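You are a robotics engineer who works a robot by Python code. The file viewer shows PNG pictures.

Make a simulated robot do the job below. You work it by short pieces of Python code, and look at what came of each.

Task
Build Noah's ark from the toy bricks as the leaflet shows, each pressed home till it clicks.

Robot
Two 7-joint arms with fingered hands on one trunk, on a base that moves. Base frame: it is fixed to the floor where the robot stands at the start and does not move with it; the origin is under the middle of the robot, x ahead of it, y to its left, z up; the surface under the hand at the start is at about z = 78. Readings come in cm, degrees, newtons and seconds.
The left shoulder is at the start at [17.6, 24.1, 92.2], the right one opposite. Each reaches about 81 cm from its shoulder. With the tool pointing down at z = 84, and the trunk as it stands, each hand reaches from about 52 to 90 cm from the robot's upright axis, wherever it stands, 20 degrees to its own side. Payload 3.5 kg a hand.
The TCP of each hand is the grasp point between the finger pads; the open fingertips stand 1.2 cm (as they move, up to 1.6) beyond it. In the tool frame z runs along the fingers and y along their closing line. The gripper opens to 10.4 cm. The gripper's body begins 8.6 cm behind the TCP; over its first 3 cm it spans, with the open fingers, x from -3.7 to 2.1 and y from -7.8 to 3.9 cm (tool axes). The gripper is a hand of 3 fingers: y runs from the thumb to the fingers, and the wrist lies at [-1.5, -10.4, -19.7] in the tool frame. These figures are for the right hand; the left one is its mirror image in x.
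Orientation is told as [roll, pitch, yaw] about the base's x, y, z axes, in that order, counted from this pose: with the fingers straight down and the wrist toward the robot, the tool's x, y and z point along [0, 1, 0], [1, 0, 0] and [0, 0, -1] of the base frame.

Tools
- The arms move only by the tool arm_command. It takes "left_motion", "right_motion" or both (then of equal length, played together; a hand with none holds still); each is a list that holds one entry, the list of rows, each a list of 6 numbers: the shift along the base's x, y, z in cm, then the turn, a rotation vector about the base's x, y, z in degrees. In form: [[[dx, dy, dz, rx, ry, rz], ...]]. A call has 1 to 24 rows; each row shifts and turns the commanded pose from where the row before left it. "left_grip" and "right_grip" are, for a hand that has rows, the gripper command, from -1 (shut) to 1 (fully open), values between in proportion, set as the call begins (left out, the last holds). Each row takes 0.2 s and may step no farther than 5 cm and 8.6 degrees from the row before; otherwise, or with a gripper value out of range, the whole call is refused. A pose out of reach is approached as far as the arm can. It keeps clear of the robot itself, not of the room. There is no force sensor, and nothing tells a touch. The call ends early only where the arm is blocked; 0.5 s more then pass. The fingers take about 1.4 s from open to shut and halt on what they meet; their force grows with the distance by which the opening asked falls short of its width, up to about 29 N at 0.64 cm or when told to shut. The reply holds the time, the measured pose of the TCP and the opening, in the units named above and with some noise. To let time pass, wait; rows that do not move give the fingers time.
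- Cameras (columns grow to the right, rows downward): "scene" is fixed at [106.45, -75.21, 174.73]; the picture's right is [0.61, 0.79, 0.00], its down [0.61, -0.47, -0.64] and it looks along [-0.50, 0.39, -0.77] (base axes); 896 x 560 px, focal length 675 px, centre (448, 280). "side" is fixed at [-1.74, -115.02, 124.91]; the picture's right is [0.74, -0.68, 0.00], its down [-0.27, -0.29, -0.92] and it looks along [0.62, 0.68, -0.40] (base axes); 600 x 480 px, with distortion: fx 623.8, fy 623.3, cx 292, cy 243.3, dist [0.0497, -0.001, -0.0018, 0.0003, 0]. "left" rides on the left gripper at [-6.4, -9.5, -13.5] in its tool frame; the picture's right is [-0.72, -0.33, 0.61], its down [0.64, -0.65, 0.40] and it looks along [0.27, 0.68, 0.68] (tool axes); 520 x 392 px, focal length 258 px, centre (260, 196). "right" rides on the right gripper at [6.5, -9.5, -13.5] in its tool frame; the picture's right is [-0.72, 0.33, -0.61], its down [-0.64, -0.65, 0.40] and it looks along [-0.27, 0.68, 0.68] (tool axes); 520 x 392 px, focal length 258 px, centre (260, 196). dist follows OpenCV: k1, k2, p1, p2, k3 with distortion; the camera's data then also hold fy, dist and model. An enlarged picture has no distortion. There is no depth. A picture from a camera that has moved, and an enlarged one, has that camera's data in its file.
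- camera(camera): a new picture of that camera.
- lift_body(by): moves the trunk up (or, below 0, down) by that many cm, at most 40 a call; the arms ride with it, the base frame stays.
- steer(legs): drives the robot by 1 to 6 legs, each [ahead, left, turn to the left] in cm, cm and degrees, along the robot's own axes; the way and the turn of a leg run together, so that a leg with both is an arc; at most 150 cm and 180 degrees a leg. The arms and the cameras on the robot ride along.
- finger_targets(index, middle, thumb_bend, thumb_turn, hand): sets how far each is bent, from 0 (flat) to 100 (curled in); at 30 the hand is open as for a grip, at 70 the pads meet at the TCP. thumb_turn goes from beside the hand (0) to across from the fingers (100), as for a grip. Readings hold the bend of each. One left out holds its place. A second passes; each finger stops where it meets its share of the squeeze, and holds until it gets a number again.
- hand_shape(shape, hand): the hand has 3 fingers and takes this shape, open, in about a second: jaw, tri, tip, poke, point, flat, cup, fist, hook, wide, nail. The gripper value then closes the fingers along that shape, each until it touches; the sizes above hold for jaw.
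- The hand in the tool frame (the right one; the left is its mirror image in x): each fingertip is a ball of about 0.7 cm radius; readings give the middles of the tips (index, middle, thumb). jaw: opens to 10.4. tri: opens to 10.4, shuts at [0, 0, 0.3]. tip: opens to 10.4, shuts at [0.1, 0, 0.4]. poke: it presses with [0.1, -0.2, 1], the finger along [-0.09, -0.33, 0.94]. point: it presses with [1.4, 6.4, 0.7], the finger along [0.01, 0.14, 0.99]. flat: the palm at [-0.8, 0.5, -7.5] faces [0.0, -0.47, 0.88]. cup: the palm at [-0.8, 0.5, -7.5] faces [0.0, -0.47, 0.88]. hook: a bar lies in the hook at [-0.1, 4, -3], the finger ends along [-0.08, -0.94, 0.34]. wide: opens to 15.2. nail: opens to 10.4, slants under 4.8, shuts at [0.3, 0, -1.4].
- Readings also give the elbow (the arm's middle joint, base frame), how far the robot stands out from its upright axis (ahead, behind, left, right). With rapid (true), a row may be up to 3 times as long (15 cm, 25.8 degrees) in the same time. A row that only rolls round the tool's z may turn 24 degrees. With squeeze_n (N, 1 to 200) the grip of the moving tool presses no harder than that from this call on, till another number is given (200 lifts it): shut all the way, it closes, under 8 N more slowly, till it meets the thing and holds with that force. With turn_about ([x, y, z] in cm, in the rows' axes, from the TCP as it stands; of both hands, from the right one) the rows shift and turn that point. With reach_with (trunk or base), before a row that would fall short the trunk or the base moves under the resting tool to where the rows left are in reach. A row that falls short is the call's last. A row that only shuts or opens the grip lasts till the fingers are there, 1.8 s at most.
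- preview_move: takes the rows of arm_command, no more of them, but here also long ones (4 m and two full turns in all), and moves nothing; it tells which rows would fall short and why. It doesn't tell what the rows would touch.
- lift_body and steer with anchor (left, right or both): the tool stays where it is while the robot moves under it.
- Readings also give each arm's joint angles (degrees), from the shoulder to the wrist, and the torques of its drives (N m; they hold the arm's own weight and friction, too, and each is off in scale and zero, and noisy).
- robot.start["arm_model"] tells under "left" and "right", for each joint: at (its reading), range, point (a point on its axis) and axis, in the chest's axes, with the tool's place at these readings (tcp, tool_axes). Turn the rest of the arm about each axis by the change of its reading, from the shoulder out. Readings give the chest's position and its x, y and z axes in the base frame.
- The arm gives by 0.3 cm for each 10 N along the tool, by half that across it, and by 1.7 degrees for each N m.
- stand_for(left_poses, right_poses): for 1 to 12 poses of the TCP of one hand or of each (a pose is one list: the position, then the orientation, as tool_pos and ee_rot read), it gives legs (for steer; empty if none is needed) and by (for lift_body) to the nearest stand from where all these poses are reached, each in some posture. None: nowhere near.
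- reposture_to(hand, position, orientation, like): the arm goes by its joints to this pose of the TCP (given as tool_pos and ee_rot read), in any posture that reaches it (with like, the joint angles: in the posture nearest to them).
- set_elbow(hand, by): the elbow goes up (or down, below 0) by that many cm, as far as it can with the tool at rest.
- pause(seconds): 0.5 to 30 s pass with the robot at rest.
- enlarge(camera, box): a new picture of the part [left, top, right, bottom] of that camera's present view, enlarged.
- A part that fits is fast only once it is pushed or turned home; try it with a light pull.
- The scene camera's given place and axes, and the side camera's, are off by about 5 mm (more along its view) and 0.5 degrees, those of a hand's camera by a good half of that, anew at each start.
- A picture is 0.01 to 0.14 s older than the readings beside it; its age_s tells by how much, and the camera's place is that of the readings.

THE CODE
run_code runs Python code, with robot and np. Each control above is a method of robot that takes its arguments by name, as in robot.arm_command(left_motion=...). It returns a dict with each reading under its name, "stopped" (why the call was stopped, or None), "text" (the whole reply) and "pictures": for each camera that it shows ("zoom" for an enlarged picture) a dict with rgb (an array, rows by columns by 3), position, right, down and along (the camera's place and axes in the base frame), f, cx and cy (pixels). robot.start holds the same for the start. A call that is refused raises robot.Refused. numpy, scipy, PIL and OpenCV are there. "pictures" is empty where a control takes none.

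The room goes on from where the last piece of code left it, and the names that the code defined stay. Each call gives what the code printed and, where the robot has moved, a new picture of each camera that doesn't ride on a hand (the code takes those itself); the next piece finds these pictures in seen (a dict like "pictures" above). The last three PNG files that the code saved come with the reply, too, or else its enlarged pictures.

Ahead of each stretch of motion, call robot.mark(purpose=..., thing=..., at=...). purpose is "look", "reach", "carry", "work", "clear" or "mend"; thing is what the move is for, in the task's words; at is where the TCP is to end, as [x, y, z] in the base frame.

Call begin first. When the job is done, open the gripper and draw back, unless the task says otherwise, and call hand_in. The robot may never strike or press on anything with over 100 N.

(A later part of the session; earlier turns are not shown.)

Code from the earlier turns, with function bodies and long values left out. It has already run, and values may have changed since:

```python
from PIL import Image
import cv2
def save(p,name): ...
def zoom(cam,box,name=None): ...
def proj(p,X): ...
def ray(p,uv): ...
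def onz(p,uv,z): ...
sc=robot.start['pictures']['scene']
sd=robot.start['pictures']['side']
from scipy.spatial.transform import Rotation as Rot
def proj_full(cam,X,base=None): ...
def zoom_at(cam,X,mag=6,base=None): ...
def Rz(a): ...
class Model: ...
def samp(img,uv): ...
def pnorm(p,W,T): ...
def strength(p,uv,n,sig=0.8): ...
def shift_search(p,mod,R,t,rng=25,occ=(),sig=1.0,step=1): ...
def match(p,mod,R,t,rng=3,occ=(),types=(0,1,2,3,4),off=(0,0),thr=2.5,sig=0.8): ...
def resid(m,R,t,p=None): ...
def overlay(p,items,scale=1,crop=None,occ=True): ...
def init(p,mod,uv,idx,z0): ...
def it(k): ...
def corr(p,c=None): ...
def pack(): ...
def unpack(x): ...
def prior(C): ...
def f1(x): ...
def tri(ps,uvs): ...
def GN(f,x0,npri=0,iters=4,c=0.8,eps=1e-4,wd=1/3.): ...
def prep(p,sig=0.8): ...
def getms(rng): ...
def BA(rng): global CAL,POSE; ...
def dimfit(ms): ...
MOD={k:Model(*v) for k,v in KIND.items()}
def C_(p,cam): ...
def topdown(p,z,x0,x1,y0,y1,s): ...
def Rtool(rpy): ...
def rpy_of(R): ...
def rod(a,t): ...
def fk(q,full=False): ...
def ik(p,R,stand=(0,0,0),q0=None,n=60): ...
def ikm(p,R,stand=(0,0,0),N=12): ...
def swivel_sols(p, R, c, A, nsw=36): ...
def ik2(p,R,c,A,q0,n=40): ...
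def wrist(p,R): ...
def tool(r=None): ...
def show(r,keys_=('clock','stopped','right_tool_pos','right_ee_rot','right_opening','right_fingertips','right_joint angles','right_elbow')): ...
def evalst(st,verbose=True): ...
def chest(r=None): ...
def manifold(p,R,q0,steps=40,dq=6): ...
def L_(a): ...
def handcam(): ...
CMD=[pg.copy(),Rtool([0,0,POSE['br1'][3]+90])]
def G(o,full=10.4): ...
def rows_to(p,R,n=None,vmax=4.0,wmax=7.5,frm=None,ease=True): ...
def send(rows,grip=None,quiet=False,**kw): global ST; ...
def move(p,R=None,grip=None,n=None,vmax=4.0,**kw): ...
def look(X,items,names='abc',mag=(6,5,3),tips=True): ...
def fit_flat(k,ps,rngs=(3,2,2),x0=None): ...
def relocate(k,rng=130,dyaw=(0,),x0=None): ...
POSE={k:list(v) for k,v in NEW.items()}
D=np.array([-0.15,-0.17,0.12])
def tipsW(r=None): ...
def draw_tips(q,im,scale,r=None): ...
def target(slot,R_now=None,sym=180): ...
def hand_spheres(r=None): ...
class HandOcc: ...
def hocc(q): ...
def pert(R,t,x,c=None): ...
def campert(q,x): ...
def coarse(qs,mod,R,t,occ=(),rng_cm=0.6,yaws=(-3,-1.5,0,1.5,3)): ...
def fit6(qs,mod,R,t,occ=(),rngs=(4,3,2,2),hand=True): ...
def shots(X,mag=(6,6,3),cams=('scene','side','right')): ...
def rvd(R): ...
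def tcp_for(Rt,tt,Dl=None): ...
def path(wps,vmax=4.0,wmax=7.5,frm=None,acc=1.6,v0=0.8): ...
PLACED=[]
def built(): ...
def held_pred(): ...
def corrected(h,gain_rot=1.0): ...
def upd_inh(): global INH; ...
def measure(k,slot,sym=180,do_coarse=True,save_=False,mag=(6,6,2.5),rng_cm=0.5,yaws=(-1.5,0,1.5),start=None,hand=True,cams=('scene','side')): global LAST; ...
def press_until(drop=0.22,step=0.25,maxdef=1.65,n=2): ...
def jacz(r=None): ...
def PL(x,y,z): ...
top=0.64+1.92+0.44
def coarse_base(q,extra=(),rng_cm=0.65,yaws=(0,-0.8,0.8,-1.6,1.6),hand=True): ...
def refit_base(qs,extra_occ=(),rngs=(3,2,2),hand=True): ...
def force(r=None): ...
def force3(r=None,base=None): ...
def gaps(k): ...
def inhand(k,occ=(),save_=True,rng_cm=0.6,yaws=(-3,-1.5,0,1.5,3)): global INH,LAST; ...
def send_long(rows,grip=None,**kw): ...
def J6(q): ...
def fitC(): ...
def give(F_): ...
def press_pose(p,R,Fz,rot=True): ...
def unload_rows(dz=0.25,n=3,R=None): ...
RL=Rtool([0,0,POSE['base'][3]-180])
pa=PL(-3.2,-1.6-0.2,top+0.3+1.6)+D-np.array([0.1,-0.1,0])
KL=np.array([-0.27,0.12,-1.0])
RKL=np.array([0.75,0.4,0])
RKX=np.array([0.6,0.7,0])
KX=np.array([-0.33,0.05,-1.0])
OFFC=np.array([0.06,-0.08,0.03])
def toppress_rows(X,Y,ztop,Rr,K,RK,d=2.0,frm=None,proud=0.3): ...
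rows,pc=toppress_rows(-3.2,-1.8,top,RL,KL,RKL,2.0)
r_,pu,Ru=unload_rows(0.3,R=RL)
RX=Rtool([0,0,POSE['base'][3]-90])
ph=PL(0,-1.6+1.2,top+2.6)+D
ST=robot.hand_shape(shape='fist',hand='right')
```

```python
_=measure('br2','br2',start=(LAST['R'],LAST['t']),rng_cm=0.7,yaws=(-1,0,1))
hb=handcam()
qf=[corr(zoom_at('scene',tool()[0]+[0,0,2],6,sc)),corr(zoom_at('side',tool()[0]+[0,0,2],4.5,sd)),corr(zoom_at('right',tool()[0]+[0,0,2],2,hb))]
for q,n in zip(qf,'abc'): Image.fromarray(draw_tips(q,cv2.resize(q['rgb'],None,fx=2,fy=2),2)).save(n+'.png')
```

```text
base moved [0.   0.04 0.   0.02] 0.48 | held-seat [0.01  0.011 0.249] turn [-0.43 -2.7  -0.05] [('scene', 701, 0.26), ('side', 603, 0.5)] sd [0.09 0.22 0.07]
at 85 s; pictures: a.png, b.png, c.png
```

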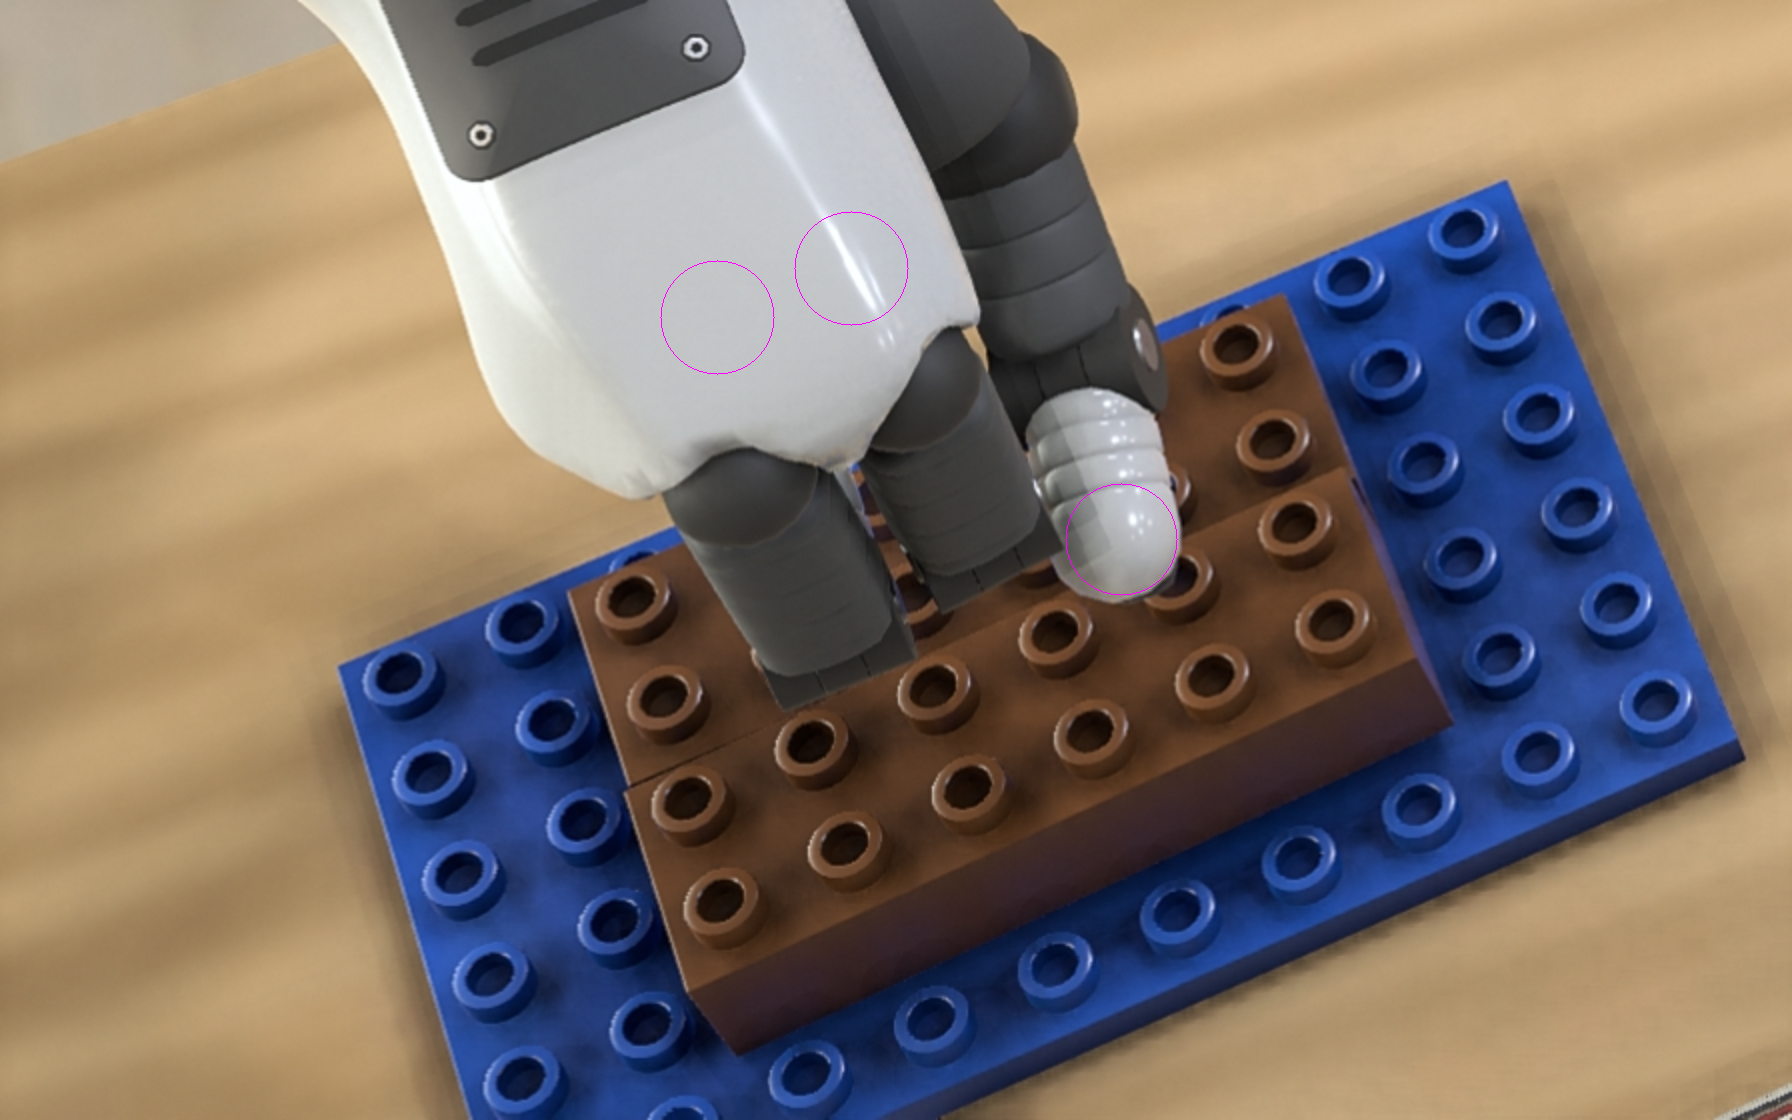

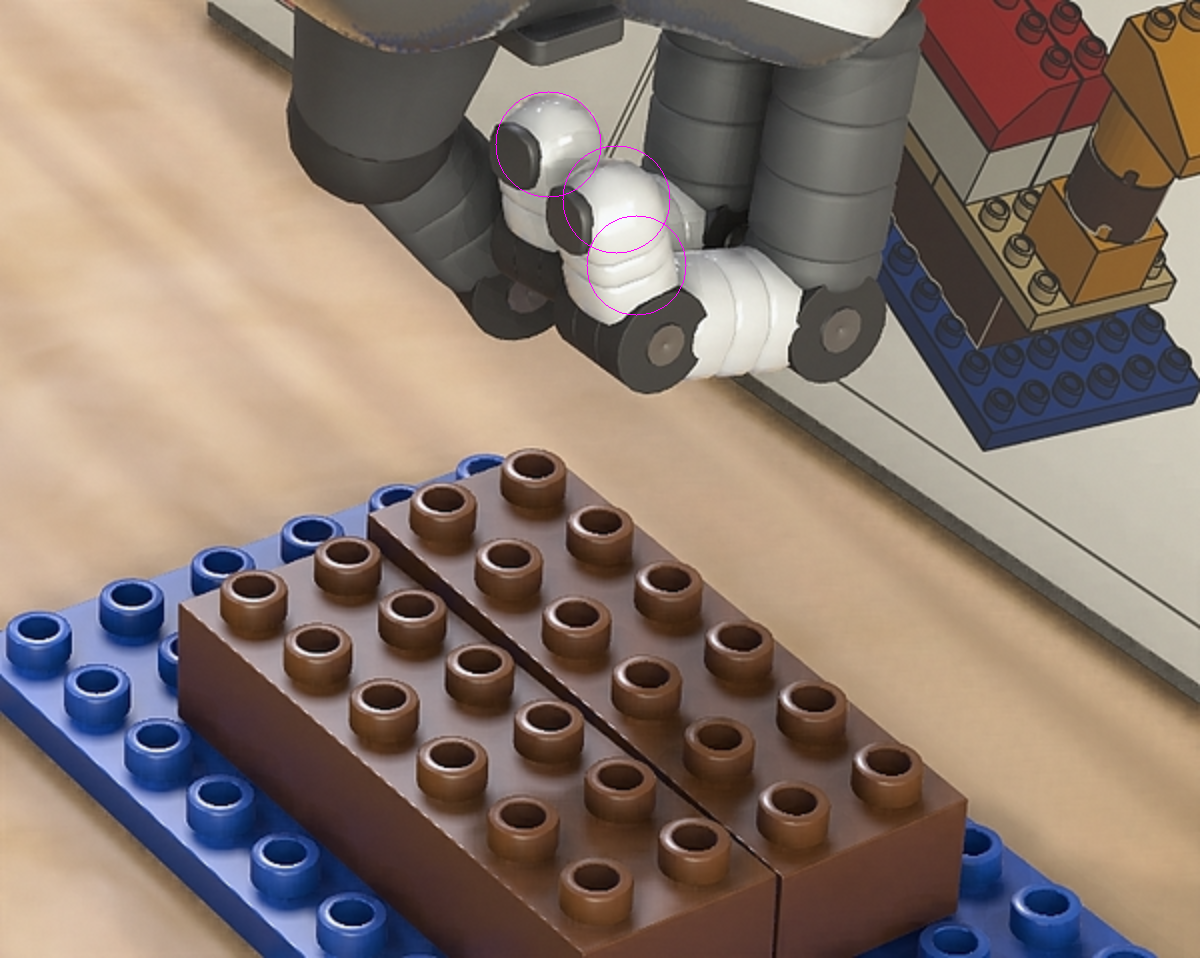

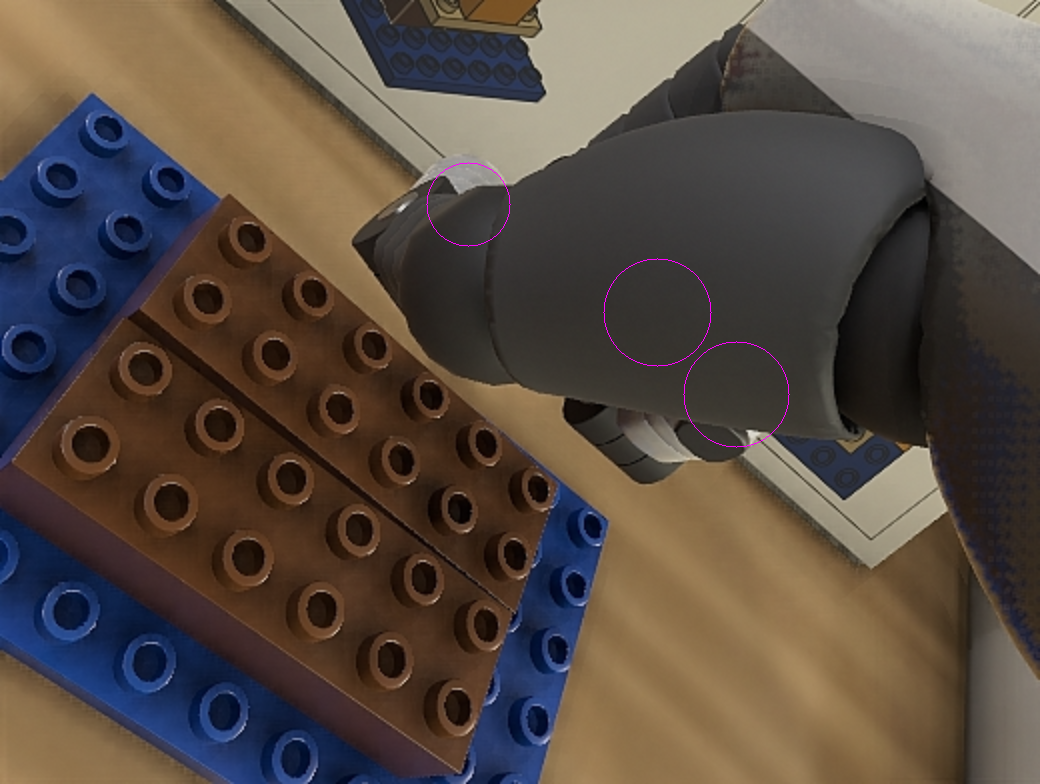

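```python
p,R=tool(); pc_=p-D
def on_toolplane(q,uv,ax,val):
    o=R.T@(q['position']-pc_); d=R.T@ray(q,np.array(uv,float)); return o+d*(val-o[ax])/d[ax]
for xv in (-2.0,-2.3):
    print(xv,'PIP',np.round(on_toolplane(qf[1],(842/2,329/2),0,xv),2),'DIP',np.round(on_toolplane(qf[1],(667/2,344/2),0,xv),2))
for uv in ((785,710),(915,657),(940,610),(1062,550)):
    print(np.round(on_toolplane(qf[0],np.array(uv)/2,2,-3.0),2))
print('cm per px',((pc_-qf[1]['position'])@qf[1]['along'])/qf[1]['f']/2)
```

```text
-2.0 PIP [-2.    2.4  -3.03] DIP [-2.   -0.54 -3.76]
-2.3 PIP [-2.3   2.15 -3.27] DIP [-2.3  -0.77 -3.99]
[-1.99  3.25 -3.  ]
[-0.41  3.27 -3.  ]
[ 0.03  2.79 -3.  ]
[ 1.57  2.67 -3.  ]
cm per px 0.01355710921834754
at 85 s; pictures: none, as the robot has not moved
```

```python
print('index PIP',np.round(on_toolplane(qf[1],(737/2,236/2),0,0.03),2))
ST=robot.finger_targets(thumb_bend=10,thumb_turn=97,hand='right'); show(ST); print(ST['right_bend'])
KN=np.array([-1.2,2.45,-2.35])
def knuckle_pose(X,Y,zstud,Rr): return PL(X,Y,zstud)+D-OFFC-Rr@KN
RX=Rtool([0,0,POSE['base'][3]-90])
pk=knuckle_pose(0,-1.6,top,RX); print(pk, 'thumb z',pk[2]-ST['right_fingertips'][2][2]-0.9)
t0=np.array(ST['right_joint torques']); print(t0)
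```

```text
index PIP [ 0.03  2.21 -3.54]
clock=86.6 stopped=None tool_pos=[46.39, -72.12, 83.44] ee_rot=[-0.3, -0.4, -10.2] opening=7.01 fingertips=[[0.6, -0.48, -5.79], [-1.1, -0.67, -5.77], [0.64, -6.9, -0.19]] joint angles=[-23.1, 60.7, 49.0, 61.2, 87.5, -60.4, -44.7] elbow=[19.2, -49.26, 104.92]
[100.0, 100.0, 30.0, 93.0]
[ 45.29571383 -70.50773713  78.51961467] thumb z 77.80961466808549
[ 0.3  12.03  5.03  2.7   0.35  0.23  0.11]
at 87 s; pictures: scene, side
```

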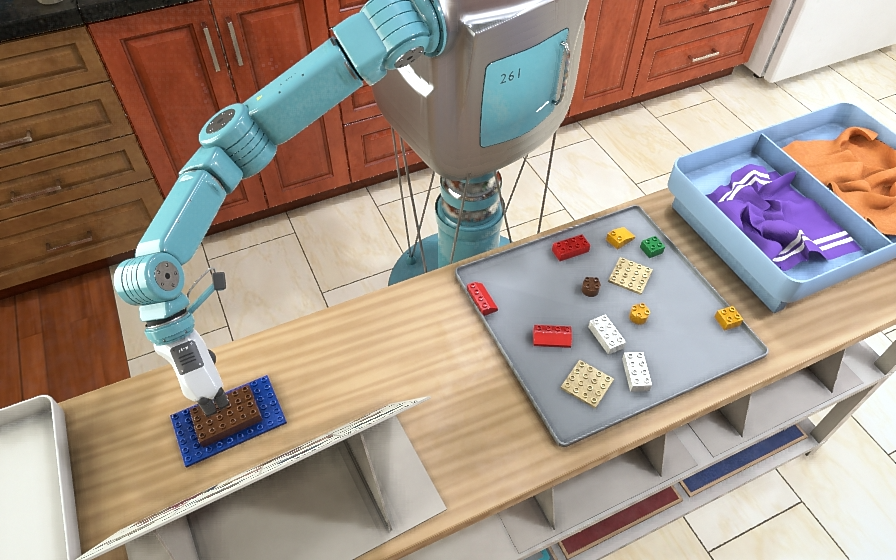

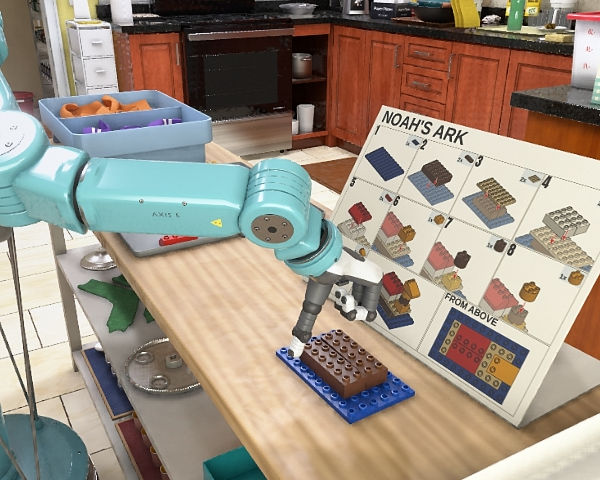

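```python
def Rfist(yaw,tilt=6):
    Rr=Rtool([0,0,yaw]); 
    for s in (1,-1):
        M=Rr@Rot.from_rotvec(np.radians([s*tilt,0,0])).as_matrix()
        if (M@np.array([0,-1,0]))[2]>0: return M
RF=Rfist(POSE['base'][3]-90)
pk=knuckle_pose(0,-1.6,top,RF)
send(path([(pk+[0,0,2.5],RF),(pk+[0,0,0.9],RF)],vmax=2,acc=0.6,v0=0.5)); print(ST['right_bend'],np.round(tipsW(),2))
t0=np.array(ST['right_joint torques']); print(t0)
def draw_pt(q,im,X,scale,col=(255,255,0)):
    c=proj(q,X)*scale; cv2.drawMarker(im,(int(c[0]),int(c[1])),col,cv2.MARKER_CROSS,20,2); return im
p,R=tool(); qf=[corr(zoom_at('scene',PL(0,-1.6,3),6,sc)),corr(zoom_at('side',PL(0,1,3),4,sd))]
for q,n in zip(qf,'ab'): Image.fromarray(draw_pt(q,draw_pt(q,draw_tips(q,cv2.resize(q['rgb'],None,fx=2,fy=2),2),p-D+R@KN,2),PL(0,-1.6,top),2,(0,255,0))).save(n+'.png')
```

```text
clock=88.0 stopped=None tool_pos=[45.15, -70.62, 79.61] ee_rot=[-0.1, 5.9, -10.1] opening=7.22 fingertips=[[0.6, -0.48, -5.79], [-1.1, -0.67, -5.77], [0.59, -7.39, -0.4]] joint angles=[-23.7, 61.0, 41.8, 61.3, 86.5, -58.4, -41.8] elbow=[19.03, -49.01, 104.67]
  meas-cmd [ 0.08 -0.15 -0.08] [-0.12 -0.08  0.04]
[100.0, 100.0, 15.0, 93.0] [[ 45.37 -70.04  85.42]
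 [ 44.89 -71.68  85.42]
 [ 38.06 -68.76  80.77]]
[ 0.23 11.3   5.03  2.03  0.33  0.24  0.04]
at 88 s; pictures: scene, side, a.png, b.png
```

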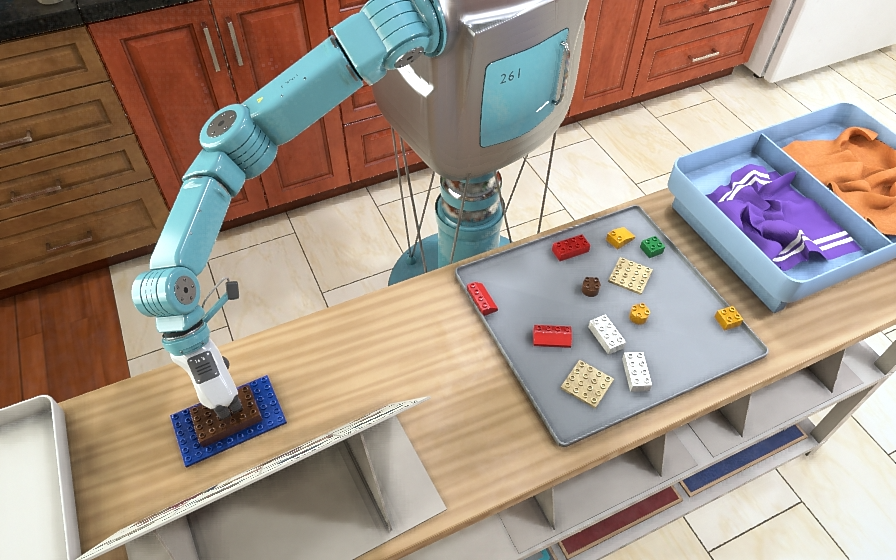

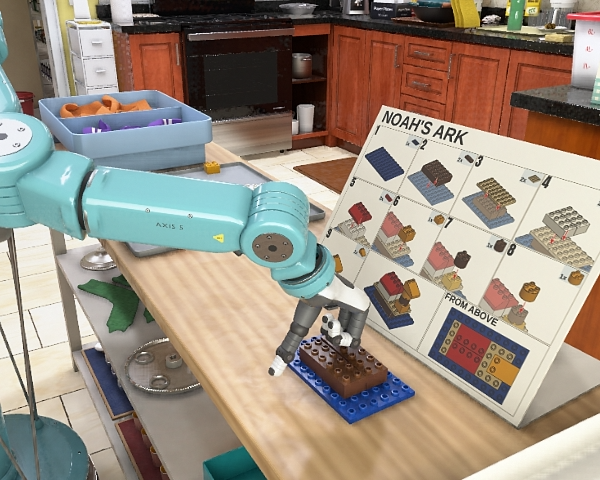

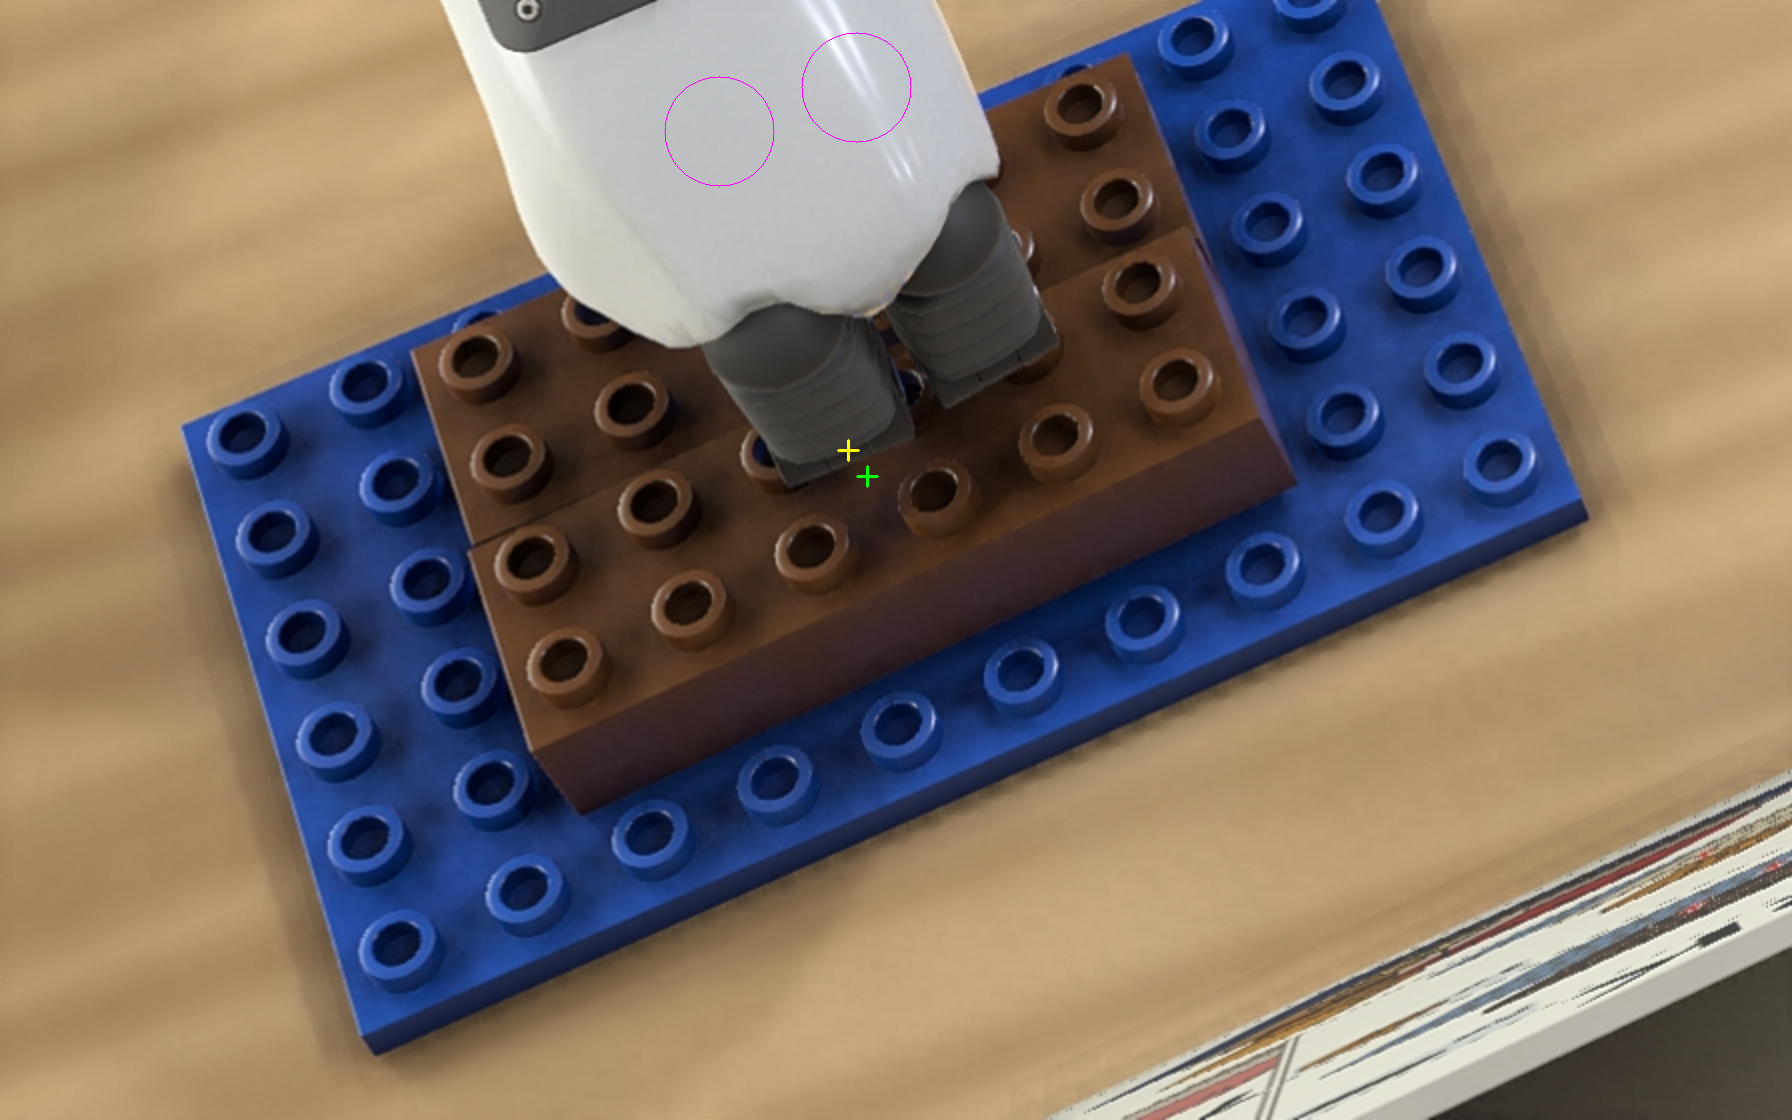

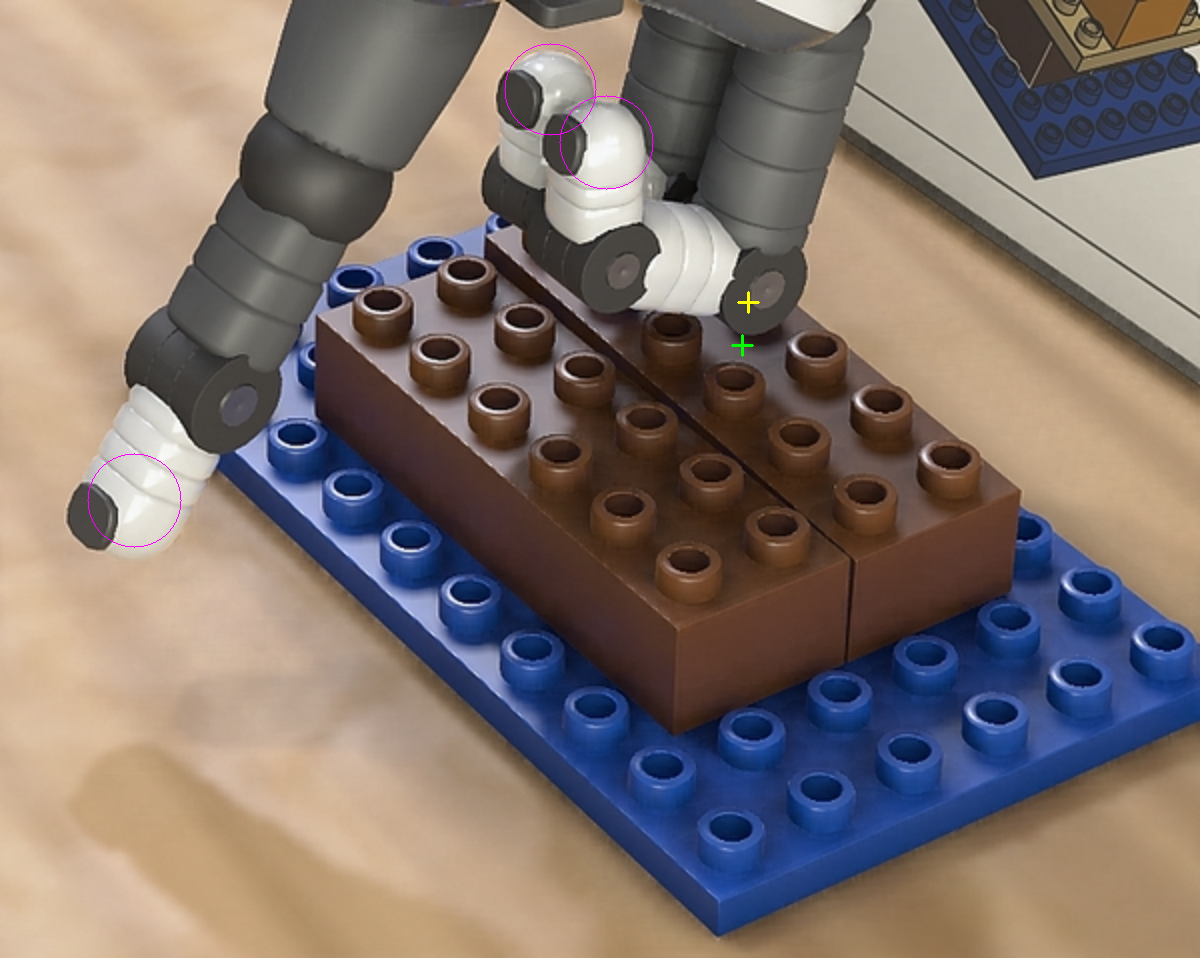

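```python
def rot_(v): return Rot.from_rotvec(np.radians(v)).as_matrix()
a=pk+[0,0,0.2]
send(rows_to(a,RF,n=2)+rows_to(pk+1.9*KX,rot_(RKX*1.9)@RF,n=5,frm=[a,RF],ease=False)); print(force3(),ST['right_bend'])
_=measure('br2','br2',start=(LAST['R'],LAST['t']),rng_cm=0.6,yaws=(0,),hand=False)
```

```text
clock=89.8 stopped=None tool_pos=[45.41, -70.71, 78.61] ee_rot=[0.0, 5.2, -9.8] opening=7.25 fingertips=[[0.6, -0.48, -5.79], [-0.96, -0.81, -5.97], [0.53, -7.34, -0.51]] joint angles=[-20.0, 60.7, 38.7, 57.7, 87.5, -57.5, -45.1] elbow=[19.9, -49.02, 104.07]
  meas-cmd [ 0.97 -0.34  1.72] [-1.27 -2.12  0.32]
(array([ 5.9, -0.8, 27.6]), array([ 0.73,  0.94, -1.37, -0.14, -0.15, -0.07,  0.26])) [100.0, 100.0, 13.0, 93.0]
base moved [-0.01  0.03  0.    0.  ] 0.49 | held-seat [0.009 0.006 0.203] turn [-1.43 -1.93 -0.05] [('scene', 668, 0.47), ('side', 440, 0.6)] sd [0.12 0.26 0.09]
at 90 s; pictures: scene, side, 332_zoom.png, 333_zoom.png
```

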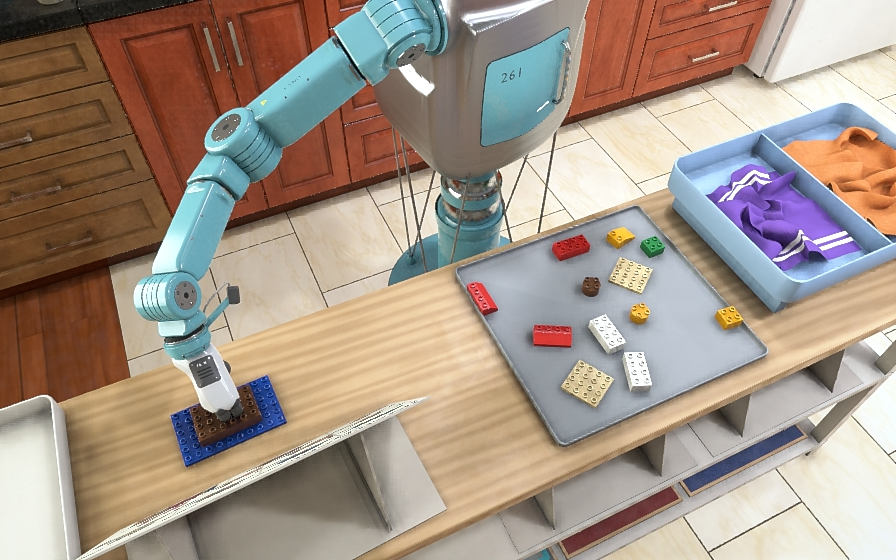

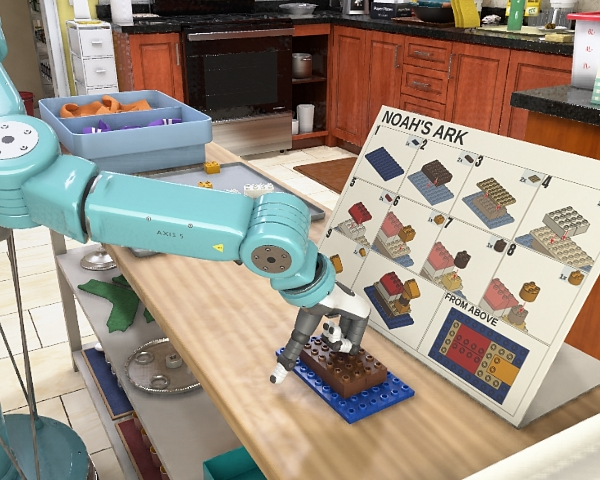

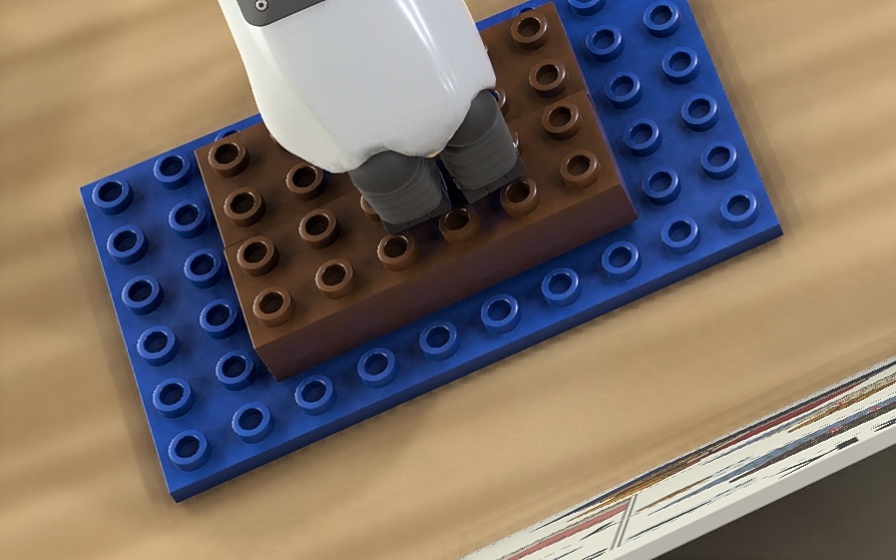

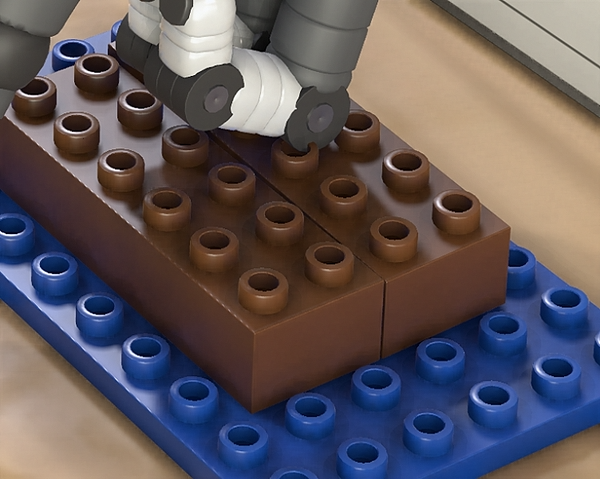

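```python
move(CMD[0]+[0.0,0.03,-1.3],rot_([0.7,0.7,0])@CMD[1],n=4); print(force3(),ST['right_bend'])
_=measure('br2','br2',start=(LAST['R'],LAST['t']),rng_cm=0.5,yaws=(0,),hand=False)
```

```text
clock=90.9 stopped=None tool_pos=[45.7, -70.67, 78.29] ee_rot=[-0.1, 5.2, -9.7] opening=7.29 fingertips=[[0.56, -0.62, -5.86], [-0.94, -0.79, -6.18], [0.62, -7.44, -0.55]] joint angles=[-17.1, 61.2, 36.0, 55.4, 87.7, -57.2, -46.2] elbow=[20.73, -49.15, 104.15]
  meas-cmd [ 1.26 -0.33  2.7 ] [-2.07 -2.81  0.43]
(array([ 4.2,  2.1, 41.6]), array([ 0.51,  1.07, -1.7 ,  0.06, -0.2 , -0.04,  0.34])) [100.0, 100.0, 12.0, 93.0]
base moved [-0.   -0.    0.   -0.01] 0.49 | held-seat [ 0.033 -0.018  0.07 ] turn [-0.02 -1.13 -0.34] [('scene', 624, 0.55), ('side', 420, 0.75)] sd [0.13 0.29 0.09]
at 91 s; pictures: scene, side, 336_zoom.png, 337_zoom.png
```

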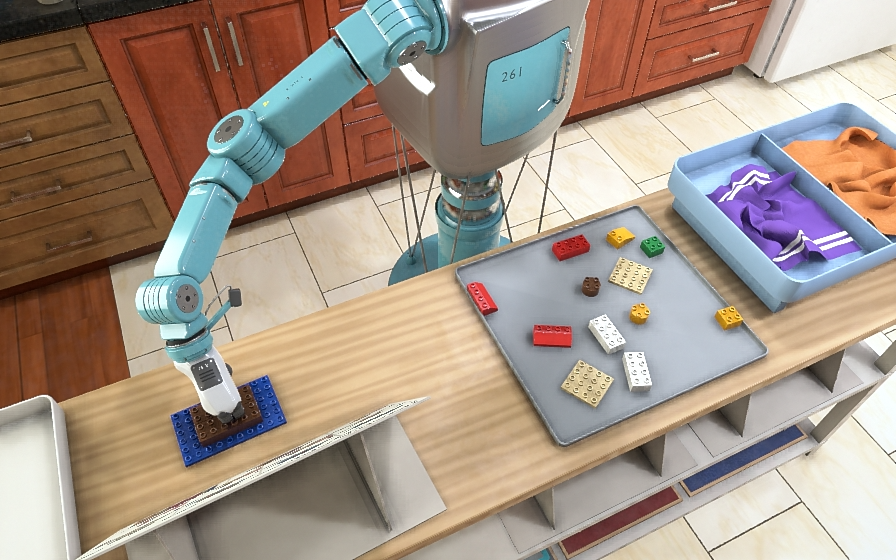

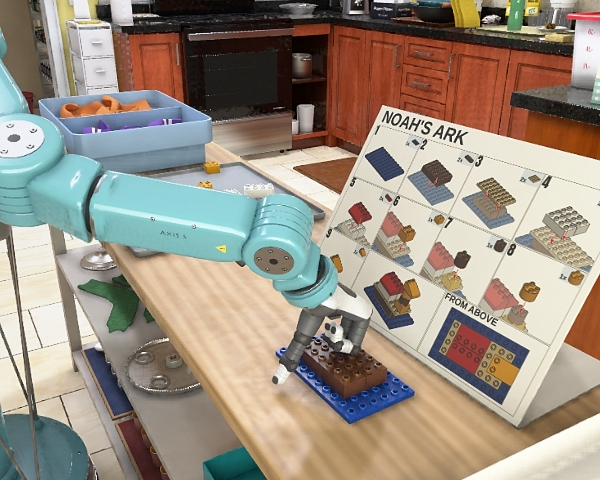

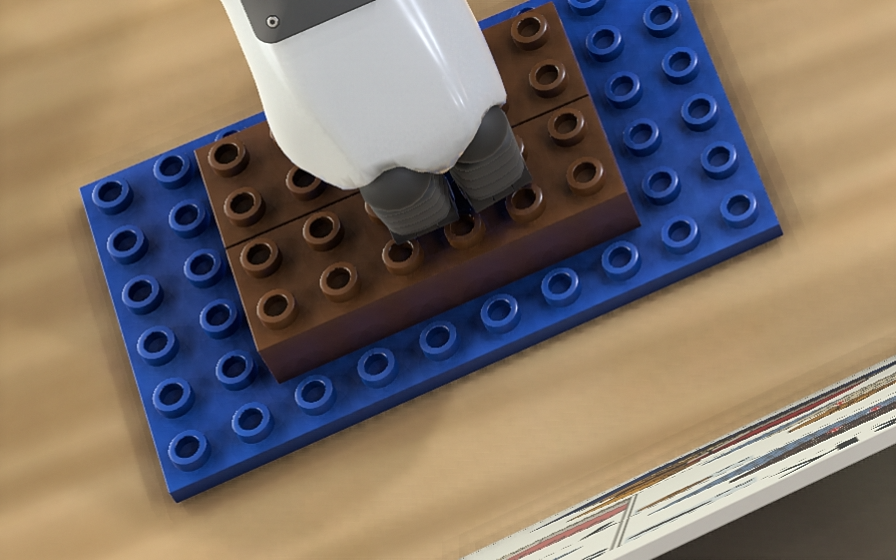

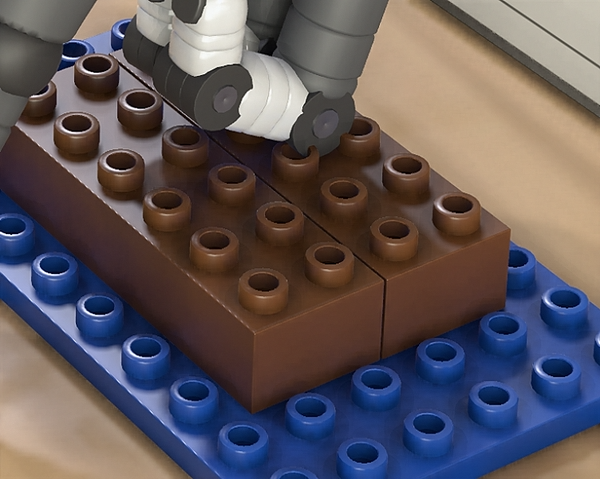

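```python
def check(k,slot,qs=None,hand=True):
    Rt,tt=target(slot); qs=qs or shots(tt+[0,0,1],(6,6,2.5),('scene','side'))
    B=[it('base')]+[(MOD[kk],)+target(s)[:2] for kk,s in PLACED if s!=slot]; Rp=Rz(POSE['base'][3]); out=[]
    for h in (0,0.15):
        R,t,info,sd_=fit6(qs,MOD[k],Rt,tt+[0,0,h],occ=B,hand=hand,rngs=(4,3,3,2,2))
        out.append((sum(i[2] for i in info),R,t,info))
    _,R,t,info=min(out,key=lambda o:o[0])
    print(slot,'off seat',np.round(Rp.T@(t-tt),3),'turn',np.round(Rp.T@rvd(R@Rt.T),2),info); return R,t
PLACED.append(('br2','br2'))
check('br2','br2',LAST['qs'],hand=False); check('br1','br1',LAST['qs'],hand=False)
```

```text
br2 off seat [0.001 0.003 0.003] turn [ 0.06 -0.12 -0.09] [('scene', 662, 0.49), ('side', 466, 0.54)]
br1 off seat [0.006 0.011 0.007] turn [ 0.09 -0.17 -0.05] [('scene', 363, 0.48), ('side', 655, 0.52)]
at 91 s; pictures: none, as the robot has not moved
```

```python
r_,pu,Ru=unload_rows(0.4,R=RF,n=4)
robot.mark(purpose='clear',thing='second brown 2x6 brick',at=L_(pu+[1,3,7]))
send(r_+path([(pu+[0,0,3],RF),(pu+[1,3,7],RX)],frm=[pu,Ru],vmax=3))
POSE['tan1'][3]+=90; POSE['tan2'][3]+=90
Rg=Rtool([0,0,POSE['tan1'][3]])
g=np.r_[(np.array(POSE['tan1'][:3])+D+Rg@np.array([0.1,0.15,0]))[:2],79.52]
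robot.mark(purpose='reach',thing='first tan 4x4 plate',at=L_(g))
ST=robot.hand_shape(shape='jaw',hand='right'); show(ST)
rows=path([(np.array([53,-45,88]),Rtool([0,0,2])),(g+[-1,-1,6.5],Rg),(g+[0,0,2.2],Rg)],vmax=4.8)
send_long(rows,grip=G(8.2)); gaps('tan1')
x,e_,s_,p=relocate('tan1',rng=20); print(np.round(x-POSE['tan1'],2))
qs=look(np.r_[POSE['tan1'][:2],80],[it('tan1')],mag=(6,6,2))
```

```text
clock=93.2 stopped=None tool_pos=[46.75, -67.68, 85.66] ee_rot=[0.2, -0.1, -10.1] opening=7.28 fingertips=[[0.6, -0.54, -5.87], [-0.93, -0.7, -5.75], [0.62, -7.44, -0.55]] joint angles=[-32.8, 56.4, 56.3, 79.2, 82.8, -61.3, -31.4] elbow=[15.8, -48.66, 104.68]
  meas-cmd [ 0.05 -0.09 -0.03] [ 0.18 -0.13  0.03]
clock=94.1 stopped=None tool_pos=[46.75, -67.68, 85.66] ee_rot=[0.2, -0.1, -10.0] opening=9.93 fingertips=[[0.56, 5.27, 0.55], [-1.08, 5.4, 0.39], [0.01, -6.02, 0.19]] joint angles=[-32.8, 56.4, 56.3, 79.2, 82.9, -61.4, -31.4] elbow=[15.8, -48.66, 104.68]
clock=98.2 stopped=None tool_pos=[76.5, -22.58, 81.68] ee_rot=[0.0, 0.2, 16.6] opening=8.29 fingertips=[[0.64, 4.76, 0.4], [-1.07, 4.83, 0.49], [0.02, -4.81, 0.28]] joint angles=[46.0, 35.1, -35.4, 87.7, 40.3, -65.4, 11.8] elbow=[41.46, -37.92, 97.79]
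  meas-cmd [ 0.07 -0.07 -0.04] [-0.06  0.19  0.07]
tips in brick frame [[4.95, 0.66, 2.97], [5.02, -1.05, 2.88], [-4.62, 0.03, 3.12]]
[-0.   -0.    0.   -0.03]
at 98 s; pictures: scene, side, a.png, b.png, c.png
```

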